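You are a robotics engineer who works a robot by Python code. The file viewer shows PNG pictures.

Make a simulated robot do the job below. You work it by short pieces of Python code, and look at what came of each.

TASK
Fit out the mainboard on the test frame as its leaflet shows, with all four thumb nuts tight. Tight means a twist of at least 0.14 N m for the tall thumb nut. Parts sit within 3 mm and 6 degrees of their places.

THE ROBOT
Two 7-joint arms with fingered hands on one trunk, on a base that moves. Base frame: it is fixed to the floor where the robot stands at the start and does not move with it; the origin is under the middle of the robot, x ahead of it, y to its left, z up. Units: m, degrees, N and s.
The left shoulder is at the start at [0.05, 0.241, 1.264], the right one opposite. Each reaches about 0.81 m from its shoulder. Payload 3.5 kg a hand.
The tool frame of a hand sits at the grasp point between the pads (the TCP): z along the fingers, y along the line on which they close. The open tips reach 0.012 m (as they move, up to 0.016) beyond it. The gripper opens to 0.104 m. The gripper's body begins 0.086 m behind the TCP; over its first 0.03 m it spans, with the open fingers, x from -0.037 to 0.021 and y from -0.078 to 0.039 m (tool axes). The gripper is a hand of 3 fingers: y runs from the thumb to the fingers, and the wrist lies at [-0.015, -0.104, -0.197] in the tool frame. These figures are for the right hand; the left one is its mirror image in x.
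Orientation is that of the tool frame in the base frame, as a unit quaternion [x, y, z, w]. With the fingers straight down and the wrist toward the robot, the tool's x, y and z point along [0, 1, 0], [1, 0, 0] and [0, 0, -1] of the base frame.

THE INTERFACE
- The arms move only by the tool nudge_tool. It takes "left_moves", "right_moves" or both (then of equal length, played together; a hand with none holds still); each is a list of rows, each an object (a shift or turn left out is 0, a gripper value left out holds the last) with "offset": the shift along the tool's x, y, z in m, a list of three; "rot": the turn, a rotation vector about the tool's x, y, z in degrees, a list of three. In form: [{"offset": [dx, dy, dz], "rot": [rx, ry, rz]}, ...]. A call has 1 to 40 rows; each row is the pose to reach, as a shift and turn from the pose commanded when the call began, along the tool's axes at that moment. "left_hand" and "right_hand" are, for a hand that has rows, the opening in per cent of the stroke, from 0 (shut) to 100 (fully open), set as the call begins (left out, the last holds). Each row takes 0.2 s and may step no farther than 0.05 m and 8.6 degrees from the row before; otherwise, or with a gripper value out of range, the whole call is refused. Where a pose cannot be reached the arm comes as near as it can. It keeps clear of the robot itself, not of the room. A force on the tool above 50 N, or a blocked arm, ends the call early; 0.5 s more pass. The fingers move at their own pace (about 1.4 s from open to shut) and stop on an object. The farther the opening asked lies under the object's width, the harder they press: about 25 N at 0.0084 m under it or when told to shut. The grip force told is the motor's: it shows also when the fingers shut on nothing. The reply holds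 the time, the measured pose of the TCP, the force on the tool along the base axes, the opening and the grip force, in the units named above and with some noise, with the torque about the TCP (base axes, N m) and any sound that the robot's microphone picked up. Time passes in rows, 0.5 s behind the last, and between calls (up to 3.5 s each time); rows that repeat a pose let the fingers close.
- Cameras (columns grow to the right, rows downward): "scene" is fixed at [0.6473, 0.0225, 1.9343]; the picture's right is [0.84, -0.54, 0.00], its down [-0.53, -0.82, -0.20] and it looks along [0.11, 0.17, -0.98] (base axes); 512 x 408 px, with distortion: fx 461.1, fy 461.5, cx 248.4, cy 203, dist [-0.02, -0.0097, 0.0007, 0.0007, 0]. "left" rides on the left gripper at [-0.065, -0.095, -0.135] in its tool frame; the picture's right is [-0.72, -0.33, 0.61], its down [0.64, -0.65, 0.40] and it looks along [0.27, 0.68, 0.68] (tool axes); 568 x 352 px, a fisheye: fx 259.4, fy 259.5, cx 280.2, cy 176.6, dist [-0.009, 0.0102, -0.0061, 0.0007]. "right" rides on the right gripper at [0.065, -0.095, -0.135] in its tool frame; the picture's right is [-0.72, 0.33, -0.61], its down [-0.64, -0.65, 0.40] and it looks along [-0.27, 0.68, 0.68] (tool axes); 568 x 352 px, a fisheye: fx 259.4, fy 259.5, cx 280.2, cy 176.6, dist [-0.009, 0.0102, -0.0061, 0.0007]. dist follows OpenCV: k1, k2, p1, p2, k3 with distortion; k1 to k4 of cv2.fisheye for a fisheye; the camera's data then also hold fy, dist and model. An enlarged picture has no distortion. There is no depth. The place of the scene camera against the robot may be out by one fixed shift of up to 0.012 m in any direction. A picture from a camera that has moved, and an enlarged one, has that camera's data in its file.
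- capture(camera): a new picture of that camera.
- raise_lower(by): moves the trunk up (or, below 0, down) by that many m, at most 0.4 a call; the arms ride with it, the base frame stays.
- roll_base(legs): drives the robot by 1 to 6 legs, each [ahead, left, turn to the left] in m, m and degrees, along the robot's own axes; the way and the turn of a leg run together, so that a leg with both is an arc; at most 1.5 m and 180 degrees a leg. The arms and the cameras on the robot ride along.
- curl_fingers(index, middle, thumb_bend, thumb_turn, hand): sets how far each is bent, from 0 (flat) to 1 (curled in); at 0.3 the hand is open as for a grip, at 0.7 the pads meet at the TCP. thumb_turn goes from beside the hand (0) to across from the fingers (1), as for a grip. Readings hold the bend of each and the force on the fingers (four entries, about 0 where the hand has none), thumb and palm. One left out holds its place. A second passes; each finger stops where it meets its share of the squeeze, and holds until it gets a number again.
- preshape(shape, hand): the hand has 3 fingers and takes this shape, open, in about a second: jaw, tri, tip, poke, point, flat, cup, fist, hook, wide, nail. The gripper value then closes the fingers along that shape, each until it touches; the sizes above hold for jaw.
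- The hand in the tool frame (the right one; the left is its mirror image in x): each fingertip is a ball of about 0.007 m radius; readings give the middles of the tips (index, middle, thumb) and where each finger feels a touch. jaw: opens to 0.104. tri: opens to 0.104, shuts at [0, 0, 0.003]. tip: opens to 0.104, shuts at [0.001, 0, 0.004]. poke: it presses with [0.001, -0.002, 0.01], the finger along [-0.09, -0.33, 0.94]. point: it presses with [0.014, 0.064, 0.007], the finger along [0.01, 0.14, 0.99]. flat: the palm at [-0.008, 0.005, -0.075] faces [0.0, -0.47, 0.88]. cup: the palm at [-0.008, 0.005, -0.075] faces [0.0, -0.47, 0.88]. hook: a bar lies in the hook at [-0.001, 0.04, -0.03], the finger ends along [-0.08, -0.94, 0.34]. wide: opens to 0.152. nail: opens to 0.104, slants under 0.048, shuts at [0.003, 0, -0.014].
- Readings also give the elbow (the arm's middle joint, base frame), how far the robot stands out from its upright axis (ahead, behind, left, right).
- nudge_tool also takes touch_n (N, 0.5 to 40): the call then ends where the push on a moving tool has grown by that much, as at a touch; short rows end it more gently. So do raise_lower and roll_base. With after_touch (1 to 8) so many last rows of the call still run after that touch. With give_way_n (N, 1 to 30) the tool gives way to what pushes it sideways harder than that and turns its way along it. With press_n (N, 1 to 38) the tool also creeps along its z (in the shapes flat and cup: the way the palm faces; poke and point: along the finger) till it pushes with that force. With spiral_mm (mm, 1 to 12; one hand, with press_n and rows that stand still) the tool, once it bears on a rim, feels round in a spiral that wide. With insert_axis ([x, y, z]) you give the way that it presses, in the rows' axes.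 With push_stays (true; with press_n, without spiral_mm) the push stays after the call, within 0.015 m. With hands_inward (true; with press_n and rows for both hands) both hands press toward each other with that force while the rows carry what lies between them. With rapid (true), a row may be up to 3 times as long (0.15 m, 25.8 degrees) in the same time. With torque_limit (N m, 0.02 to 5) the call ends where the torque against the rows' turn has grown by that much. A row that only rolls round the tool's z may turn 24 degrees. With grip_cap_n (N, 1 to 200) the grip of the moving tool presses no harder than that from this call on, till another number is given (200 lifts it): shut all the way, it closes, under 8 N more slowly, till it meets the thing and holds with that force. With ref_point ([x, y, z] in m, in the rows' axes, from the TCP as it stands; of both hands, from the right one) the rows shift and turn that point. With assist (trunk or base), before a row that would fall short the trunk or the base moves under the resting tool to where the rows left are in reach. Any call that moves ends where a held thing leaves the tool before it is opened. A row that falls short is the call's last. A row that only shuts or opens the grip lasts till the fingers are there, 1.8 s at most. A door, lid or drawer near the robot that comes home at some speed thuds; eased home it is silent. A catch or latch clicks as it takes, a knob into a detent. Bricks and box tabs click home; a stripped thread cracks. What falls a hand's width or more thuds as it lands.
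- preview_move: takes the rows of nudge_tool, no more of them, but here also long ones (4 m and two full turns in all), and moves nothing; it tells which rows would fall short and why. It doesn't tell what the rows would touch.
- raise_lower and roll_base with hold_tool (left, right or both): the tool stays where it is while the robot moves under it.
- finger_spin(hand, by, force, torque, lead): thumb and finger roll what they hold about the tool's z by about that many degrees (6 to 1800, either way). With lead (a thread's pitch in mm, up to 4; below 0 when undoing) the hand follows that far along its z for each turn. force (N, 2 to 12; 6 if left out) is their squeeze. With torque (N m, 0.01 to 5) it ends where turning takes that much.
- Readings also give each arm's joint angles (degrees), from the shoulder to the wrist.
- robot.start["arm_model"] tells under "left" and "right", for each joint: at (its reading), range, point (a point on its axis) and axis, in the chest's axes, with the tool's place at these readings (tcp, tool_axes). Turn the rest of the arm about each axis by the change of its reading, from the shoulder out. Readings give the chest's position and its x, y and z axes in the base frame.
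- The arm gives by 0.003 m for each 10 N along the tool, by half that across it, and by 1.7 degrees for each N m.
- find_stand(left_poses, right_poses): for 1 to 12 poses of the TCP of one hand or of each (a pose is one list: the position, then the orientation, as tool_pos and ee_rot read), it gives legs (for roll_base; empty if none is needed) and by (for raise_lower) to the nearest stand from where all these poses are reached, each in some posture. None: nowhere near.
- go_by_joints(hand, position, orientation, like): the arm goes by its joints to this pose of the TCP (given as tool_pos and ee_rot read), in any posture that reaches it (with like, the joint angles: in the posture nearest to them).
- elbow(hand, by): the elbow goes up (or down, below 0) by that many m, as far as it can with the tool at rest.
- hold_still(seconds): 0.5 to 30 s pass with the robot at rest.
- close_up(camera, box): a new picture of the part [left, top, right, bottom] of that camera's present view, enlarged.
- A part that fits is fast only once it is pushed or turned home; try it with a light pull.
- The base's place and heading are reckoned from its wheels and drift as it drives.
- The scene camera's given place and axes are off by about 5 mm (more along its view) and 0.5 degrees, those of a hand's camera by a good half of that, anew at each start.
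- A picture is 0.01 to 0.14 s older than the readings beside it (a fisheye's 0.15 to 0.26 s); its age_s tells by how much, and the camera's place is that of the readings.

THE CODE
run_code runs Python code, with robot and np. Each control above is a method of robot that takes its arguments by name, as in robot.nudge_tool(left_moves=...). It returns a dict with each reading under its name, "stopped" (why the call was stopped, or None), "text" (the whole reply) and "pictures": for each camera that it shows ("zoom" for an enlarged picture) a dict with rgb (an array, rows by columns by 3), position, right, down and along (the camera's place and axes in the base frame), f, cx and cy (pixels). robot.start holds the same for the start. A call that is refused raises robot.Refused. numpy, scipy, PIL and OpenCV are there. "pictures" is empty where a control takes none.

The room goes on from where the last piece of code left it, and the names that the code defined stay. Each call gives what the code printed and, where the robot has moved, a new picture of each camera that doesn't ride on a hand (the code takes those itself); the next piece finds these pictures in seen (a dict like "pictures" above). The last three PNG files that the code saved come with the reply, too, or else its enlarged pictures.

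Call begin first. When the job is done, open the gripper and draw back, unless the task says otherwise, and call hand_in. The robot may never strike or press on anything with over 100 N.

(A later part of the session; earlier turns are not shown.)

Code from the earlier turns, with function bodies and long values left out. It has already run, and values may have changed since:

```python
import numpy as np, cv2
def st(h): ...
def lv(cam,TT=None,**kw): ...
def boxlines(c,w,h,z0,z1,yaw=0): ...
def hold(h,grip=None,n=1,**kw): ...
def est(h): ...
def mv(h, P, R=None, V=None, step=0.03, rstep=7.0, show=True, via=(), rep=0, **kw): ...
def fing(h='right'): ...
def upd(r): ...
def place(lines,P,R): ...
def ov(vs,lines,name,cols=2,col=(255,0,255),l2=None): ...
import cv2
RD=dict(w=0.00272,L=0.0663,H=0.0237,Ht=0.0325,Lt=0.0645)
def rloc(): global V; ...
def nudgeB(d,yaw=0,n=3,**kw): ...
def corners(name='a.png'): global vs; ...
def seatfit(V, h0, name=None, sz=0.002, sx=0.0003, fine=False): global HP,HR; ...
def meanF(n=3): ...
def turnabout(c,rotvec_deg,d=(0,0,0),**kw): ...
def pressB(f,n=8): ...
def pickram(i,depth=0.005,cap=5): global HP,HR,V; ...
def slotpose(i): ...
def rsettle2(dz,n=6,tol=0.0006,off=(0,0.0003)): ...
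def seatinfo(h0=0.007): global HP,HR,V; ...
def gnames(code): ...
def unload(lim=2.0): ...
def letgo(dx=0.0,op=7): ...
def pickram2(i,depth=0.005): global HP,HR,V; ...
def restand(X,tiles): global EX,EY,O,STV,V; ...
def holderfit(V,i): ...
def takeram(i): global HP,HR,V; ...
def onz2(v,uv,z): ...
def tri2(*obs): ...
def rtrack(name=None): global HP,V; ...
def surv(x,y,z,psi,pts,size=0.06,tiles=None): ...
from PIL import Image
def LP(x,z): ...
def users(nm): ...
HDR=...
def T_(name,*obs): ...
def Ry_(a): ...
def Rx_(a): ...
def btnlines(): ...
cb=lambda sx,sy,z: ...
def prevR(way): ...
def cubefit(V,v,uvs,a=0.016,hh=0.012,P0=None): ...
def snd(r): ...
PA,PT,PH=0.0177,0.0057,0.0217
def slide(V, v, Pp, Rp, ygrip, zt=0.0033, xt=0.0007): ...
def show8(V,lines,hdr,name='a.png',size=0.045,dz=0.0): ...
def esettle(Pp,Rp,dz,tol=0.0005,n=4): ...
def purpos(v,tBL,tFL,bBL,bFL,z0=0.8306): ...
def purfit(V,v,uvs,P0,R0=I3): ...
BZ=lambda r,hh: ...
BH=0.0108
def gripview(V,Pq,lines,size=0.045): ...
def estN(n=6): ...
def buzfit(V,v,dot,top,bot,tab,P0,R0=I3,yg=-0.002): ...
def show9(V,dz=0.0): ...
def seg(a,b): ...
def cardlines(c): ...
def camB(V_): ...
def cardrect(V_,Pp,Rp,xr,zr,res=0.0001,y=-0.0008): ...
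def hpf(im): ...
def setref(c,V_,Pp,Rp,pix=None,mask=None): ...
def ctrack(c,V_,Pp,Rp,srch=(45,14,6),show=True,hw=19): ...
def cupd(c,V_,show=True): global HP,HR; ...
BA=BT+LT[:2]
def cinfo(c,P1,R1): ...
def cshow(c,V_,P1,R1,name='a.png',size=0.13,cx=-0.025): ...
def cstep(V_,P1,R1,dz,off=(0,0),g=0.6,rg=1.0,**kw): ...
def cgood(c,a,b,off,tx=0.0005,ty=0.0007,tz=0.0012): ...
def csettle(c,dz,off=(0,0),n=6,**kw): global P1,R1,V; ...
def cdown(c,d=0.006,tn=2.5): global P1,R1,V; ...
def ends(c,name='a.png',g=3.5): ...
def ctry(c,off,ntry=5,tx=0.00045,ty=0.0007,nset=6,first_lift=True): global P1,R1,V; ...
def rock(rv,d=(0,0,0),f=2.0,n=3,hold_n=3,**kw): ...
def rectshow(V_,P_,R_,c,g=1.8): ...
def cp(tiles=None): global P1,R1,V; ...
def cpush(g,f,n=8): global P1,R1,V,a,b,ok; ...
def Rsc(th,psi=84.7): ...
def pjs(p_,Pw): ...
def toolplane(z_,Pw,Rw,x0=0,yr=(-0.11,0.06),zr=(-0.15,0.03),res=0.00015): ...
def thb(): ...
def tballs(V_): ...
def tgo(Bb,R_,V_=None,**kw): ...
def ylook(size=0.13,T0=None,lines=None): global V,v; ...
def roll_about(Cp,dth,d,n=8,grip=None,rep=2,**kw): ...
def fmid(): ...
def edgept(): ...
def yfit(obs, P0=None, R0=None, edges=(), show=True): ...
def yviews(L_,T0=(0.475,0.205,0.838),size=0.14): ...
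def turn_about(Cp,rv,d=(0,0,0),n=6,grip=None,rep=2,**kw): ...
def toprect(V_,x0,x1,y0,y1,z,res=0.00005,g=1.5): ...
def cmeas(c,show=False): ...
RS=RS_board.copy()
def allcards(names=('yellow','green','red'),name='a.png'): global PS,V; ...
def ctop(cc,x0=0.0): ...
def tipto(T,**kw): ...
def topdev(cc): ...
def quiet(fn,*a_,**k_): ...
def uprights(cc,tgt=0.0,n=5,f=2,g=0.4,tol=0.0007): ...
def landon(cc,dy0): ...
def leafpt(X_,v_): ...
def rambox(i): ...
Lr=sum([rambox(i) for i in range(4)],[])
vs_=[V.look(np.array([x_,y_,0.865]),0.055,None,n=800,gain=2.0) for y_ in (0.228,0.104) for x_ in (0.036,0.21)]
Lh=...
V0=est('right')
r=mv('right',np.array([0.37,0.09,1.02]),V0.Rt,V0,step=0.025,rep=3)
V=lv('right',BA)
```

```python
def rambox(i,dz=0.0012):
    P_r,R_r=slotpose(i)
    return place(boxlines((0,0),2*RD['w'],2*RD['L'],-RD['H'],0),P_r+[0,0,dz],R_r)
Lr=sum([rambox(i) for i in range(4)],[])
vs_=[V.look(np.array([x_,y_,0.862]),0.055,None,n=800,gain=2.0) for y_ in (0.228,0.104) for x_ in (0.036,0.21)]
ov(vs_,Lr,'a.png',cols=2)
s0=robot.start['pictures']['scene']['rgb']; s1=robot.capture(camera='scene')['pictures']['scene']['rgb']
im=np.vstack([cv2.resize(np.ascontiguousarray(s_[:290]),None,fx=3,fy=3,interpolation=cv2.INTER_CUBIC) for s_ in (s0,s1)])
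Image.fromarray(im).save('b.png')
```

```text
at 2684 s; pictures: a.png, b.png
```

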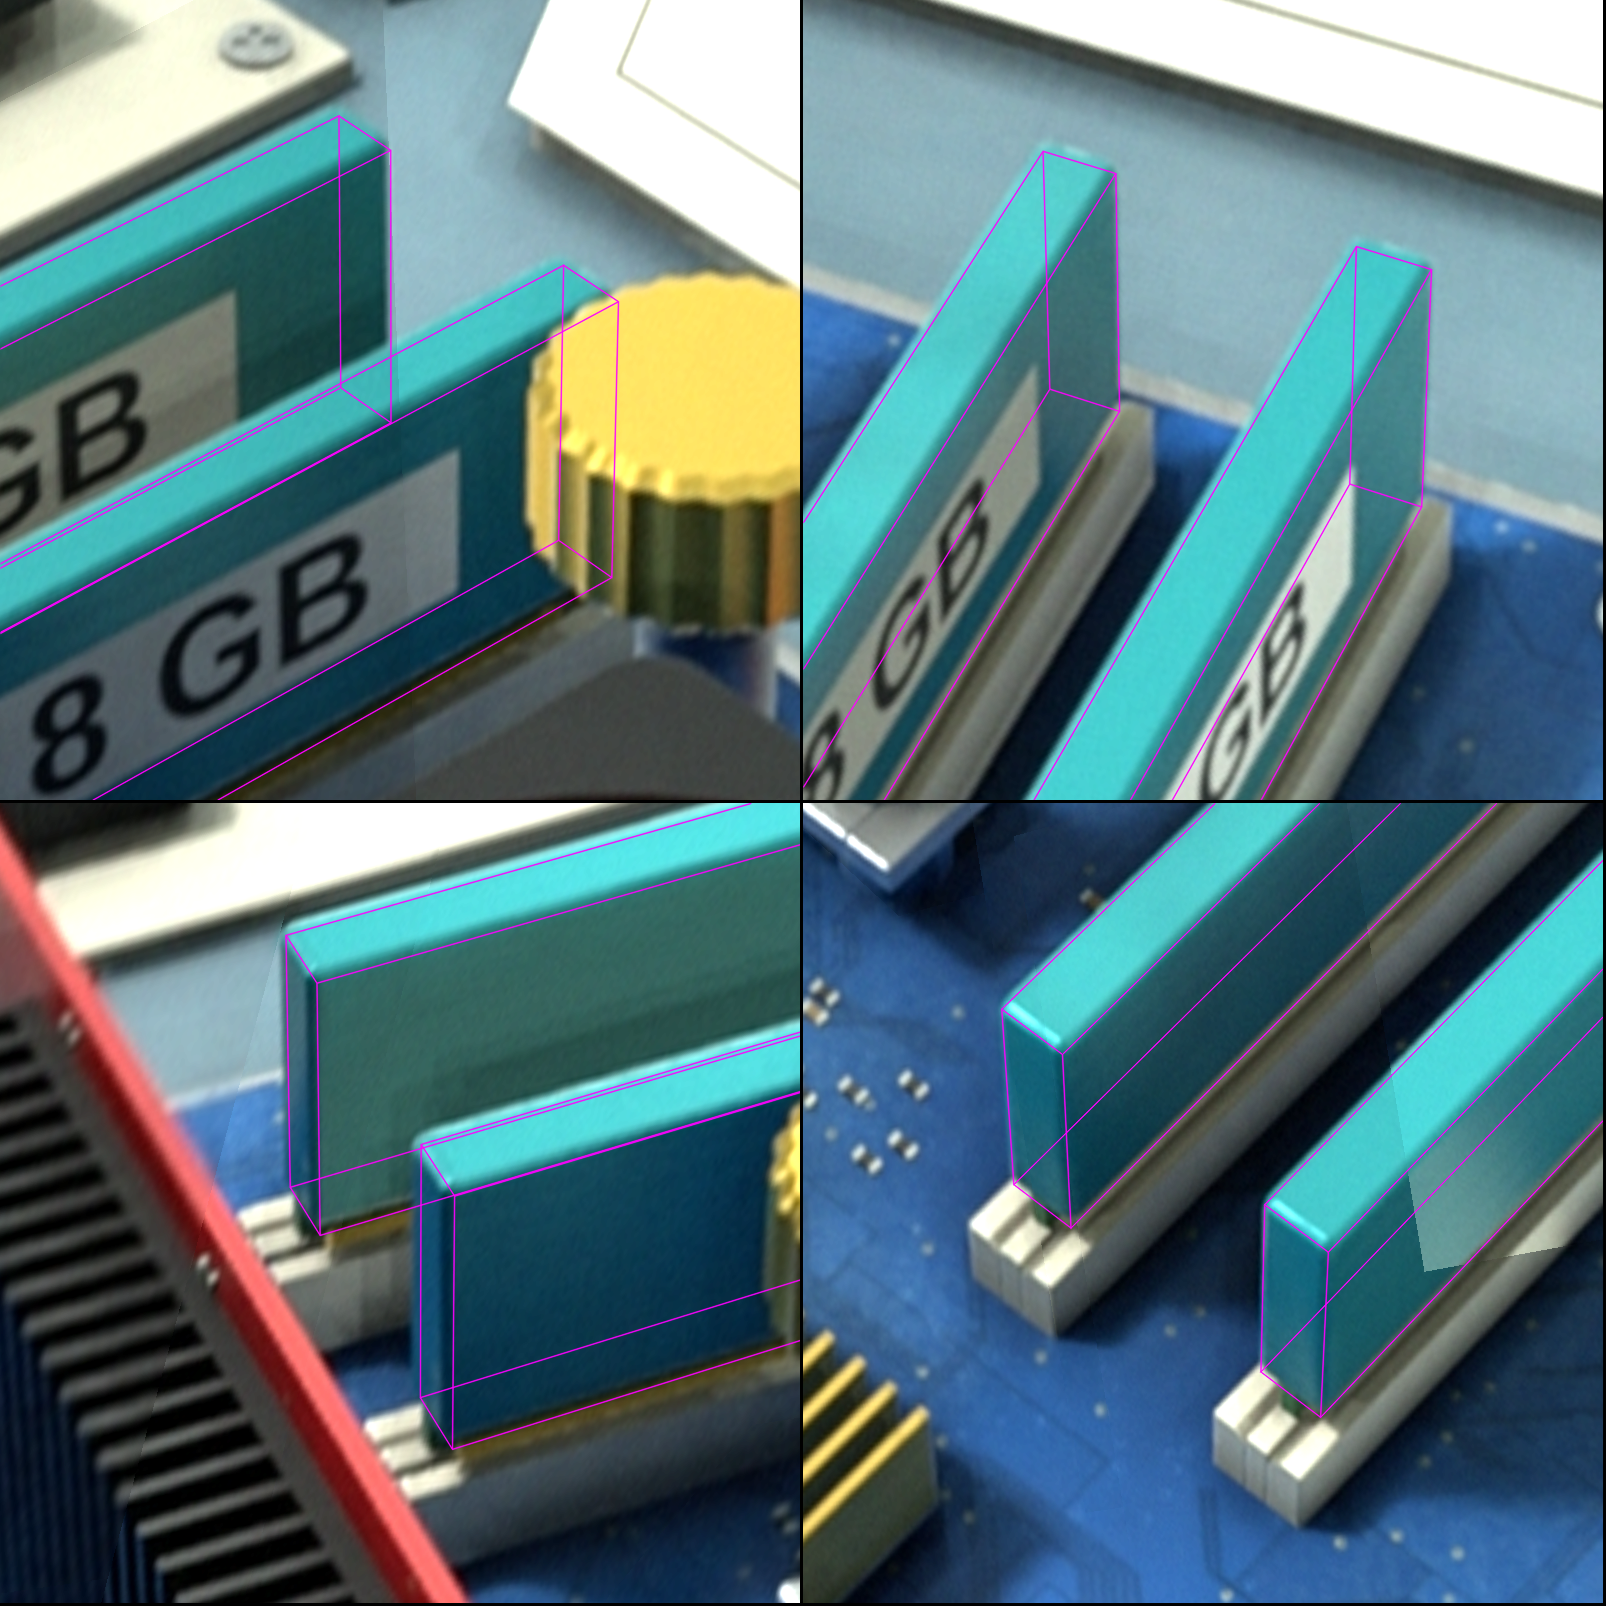

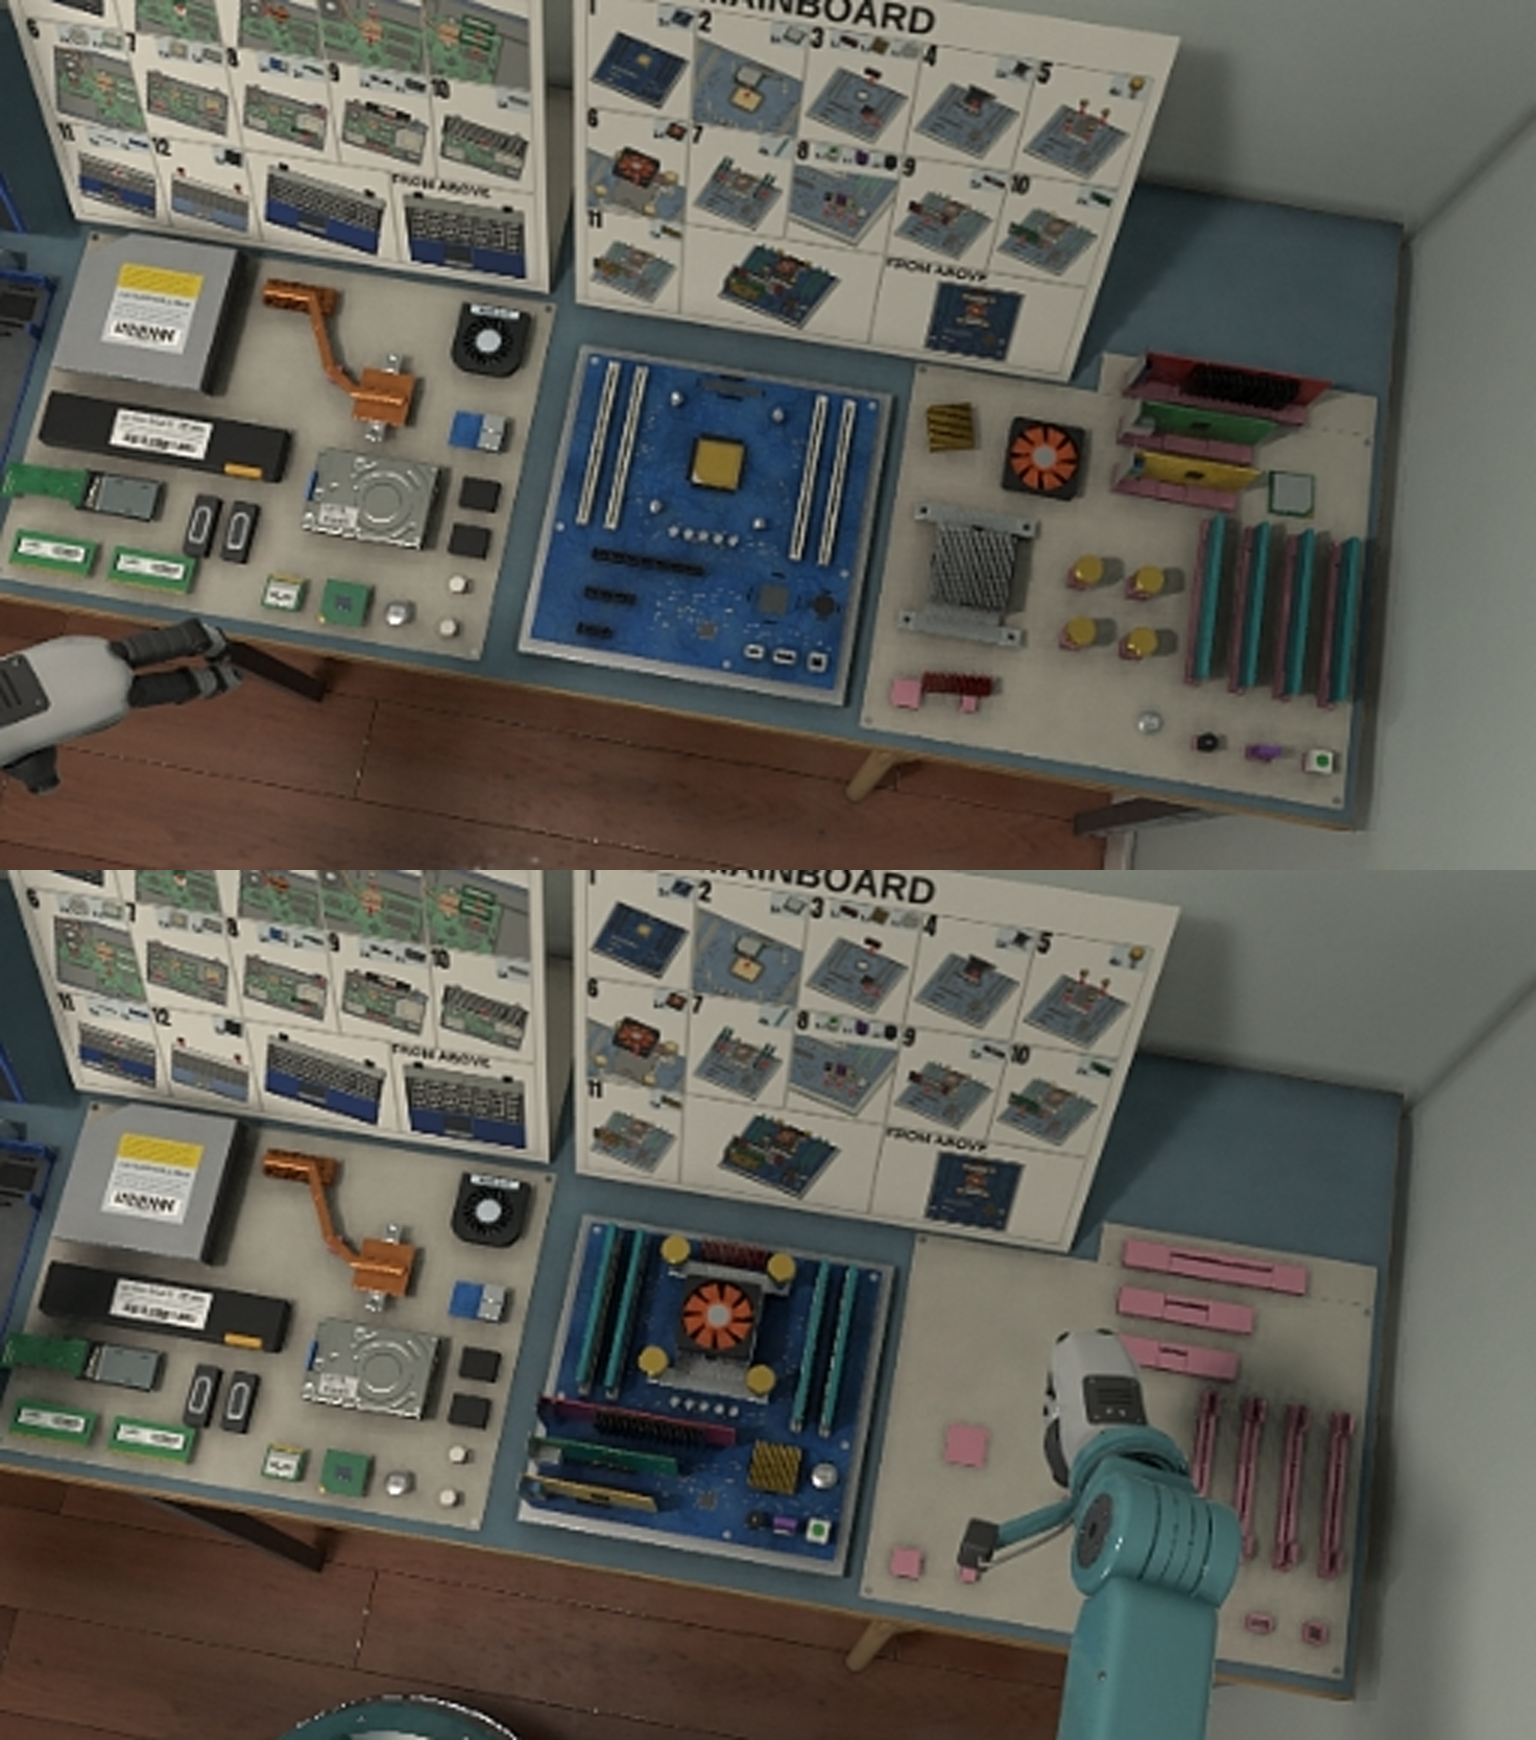

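```python
r=mv('right',np.array([0.085,0.05,0.985]),V0.Rt,V0,step=0.025,rep=3); print(r['stopped'])
allcards()
```

```text
right B [287.   25.9 988.7] psi 94.9 z [-0.     0.07  -0.998] F [-0.4 -0.5 -0.2] T [-0.04  0.03  0.02] open 0.0001 grip 0.1 q [60, 97, -79, 111, 70, -28, 22] elb [ 352. -345. 1289.] stop None
None
loc True
yellow True track n 8 med 0.031 max 0.09 shift [ 0.4
  tabL [-10.3    0.04  -5.85] tabR [ 9.69 -0.22 -5.97] rot [ 1.05  0.31 -0.77]
    top dev L [ 0.03 -0.55  0.35] R [ 0.02 -1.88 -0.22]
green True track n 12 med 0.042 max 0.34 shift [ 0.
  tabL [-15.86  -0.5   -5.41] tabR [18.14 -0.33 -5.39] rot [-0.28 -0.04  0.29]
    top dev L [ 1.09 -0.4   0.56] R [1.09 0.15 0.64]
red True track n 11 med 0.06 max 0.5 shift [ 0.05
  tabL [-41.58   0.14  -5.9 ] tabR [42.41 -0.32 -5.56] rot [ 0.49 -0.24 -0.31]
    top dev L [ 0.17 -0.16 -0.06] R [ 0.16 -0.99  0.55]
at 2686 s; pictures: scene, a.png
```

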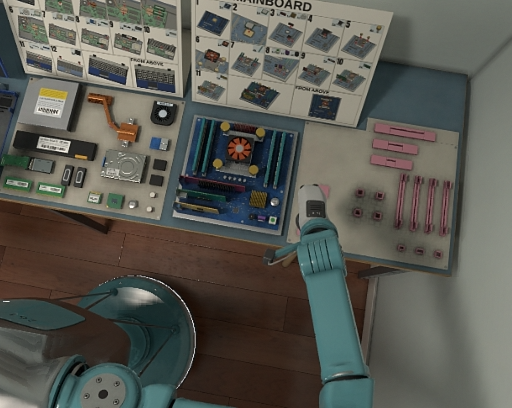

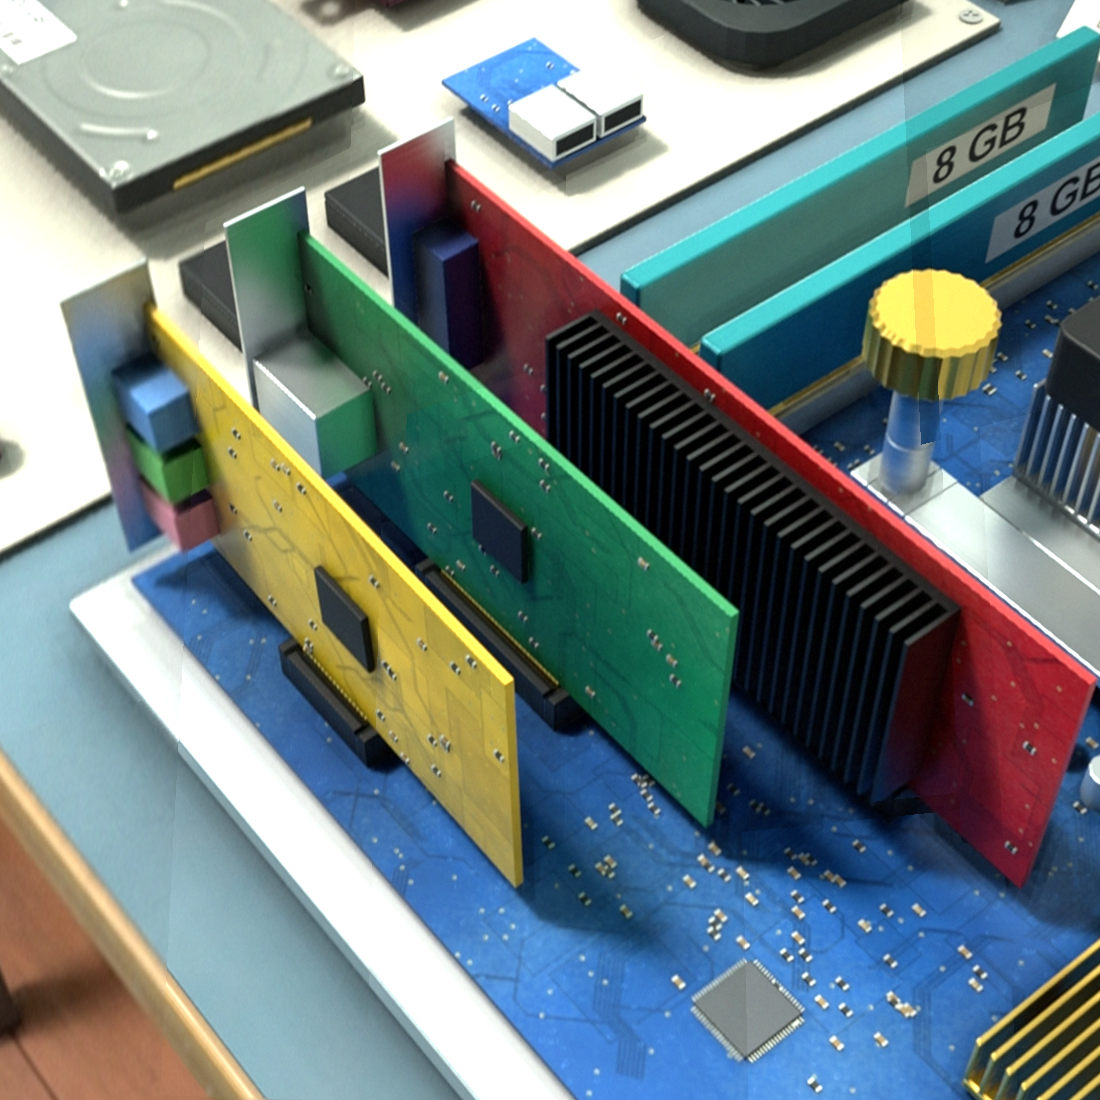

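```python
V0=est('right')
print(prevR([(np.array([0.33,0.0,1.03]),V0.Rt),(np.array([0.34,-0.05,1.05]),V0.Rt)]))
r=mv('right',np.array([0.33,0.0,1.03]),V0.Rt,V0,step=0.02,rep=2); print(r['stopped'])
r=robot.preshape(shape='jaw',hand='right'); upd(r)
hold('right',100,6,grip_cap_n=200)
V0=est('right')
r=mv('right',np.array([0.34,-0.05,1.05]),V0.Rt,V0,step=0.02,rep=3); print(r['stopped'])
st('left'); fing()
z_=robot.close_up(camera='scene',box=[160,105,315,240])['pictures']['zoom']['rgb']
Image.fromarray(cv2.resize(z_,None,fx=2,fy=2,interpolation=cv2.INTER_CUBIC)).save('a.png')
```

```text
every row is in reach
right fingertips at the last pose, as now bent (base frame): [[0.822, 0.014, 1.047], [0.827, 0.003, 1.096], [0.815, 0.012, 1.09]]
right B [ 331.4   -1.7 1029.5] psi 94.9 z [-0.     0.07  -0.998] F [-1.3  0.5  0.6] T [-0.02  0.02  0.02] open 0.0001 grip 0.1 q [65, 106, -79, 109, 92, -30, -1] elb [ 347. -382. 1308.] stop None
None
right B [ 341.6  -49.2 1050.3] psi 94.9 z [-0.     0.07  -0.998] F [-0.7 -0.3  0.5] T [-0.01  0.01  0.03] open 0.0976 grip 0.1 q [70, 115, -83, 114, 100, -31, -10] elb [ 333. -429. 1324.] stop None
None
left B [-428.6    8.  1039.8] psi 70.2 z [-0.001  0.004 -1.   ] F [ 0.1 -0.3 -0.3] T [ 0.04 -0.   -0.01] open 0.1011 grip 0.1 q [72, 73, -75, 137, 53, -64, 49] elb [-716. -238. 1239.] stop None
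jaw open 0.0976 grip 0.1 ff [0.0, 0.1, 0.1, 0.1, 0.1, 0.0] tips [[5.7, 54.5, 3.6], [-10.8, 58.7, 4.2], [0.0, -61.1, 0.9]] touch None
at 2693 s; pictures: scene, a.png
```

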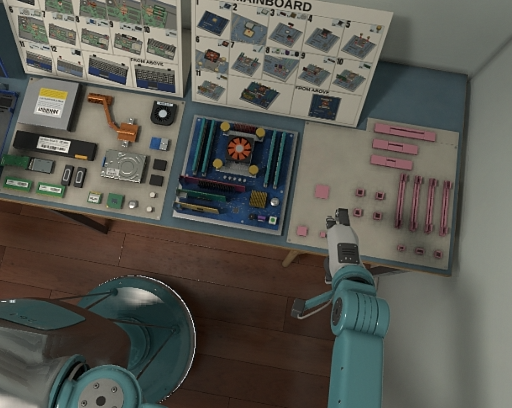

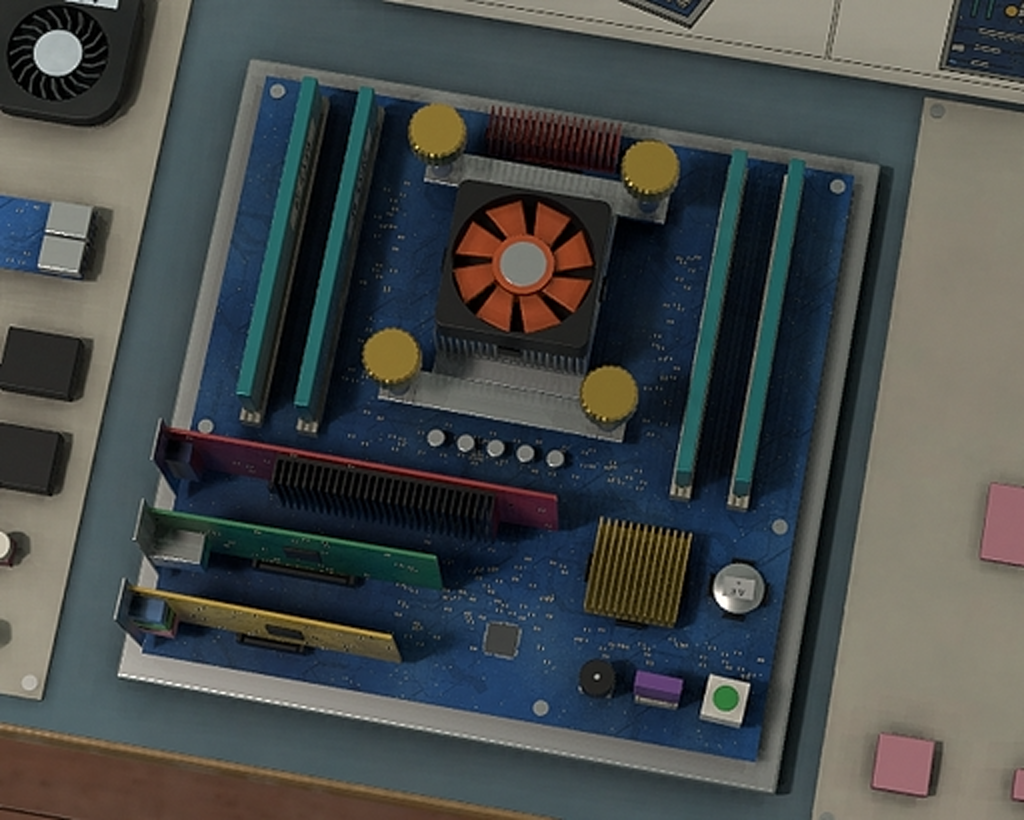

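Request:
hand_in()

```text
Handed in.
```

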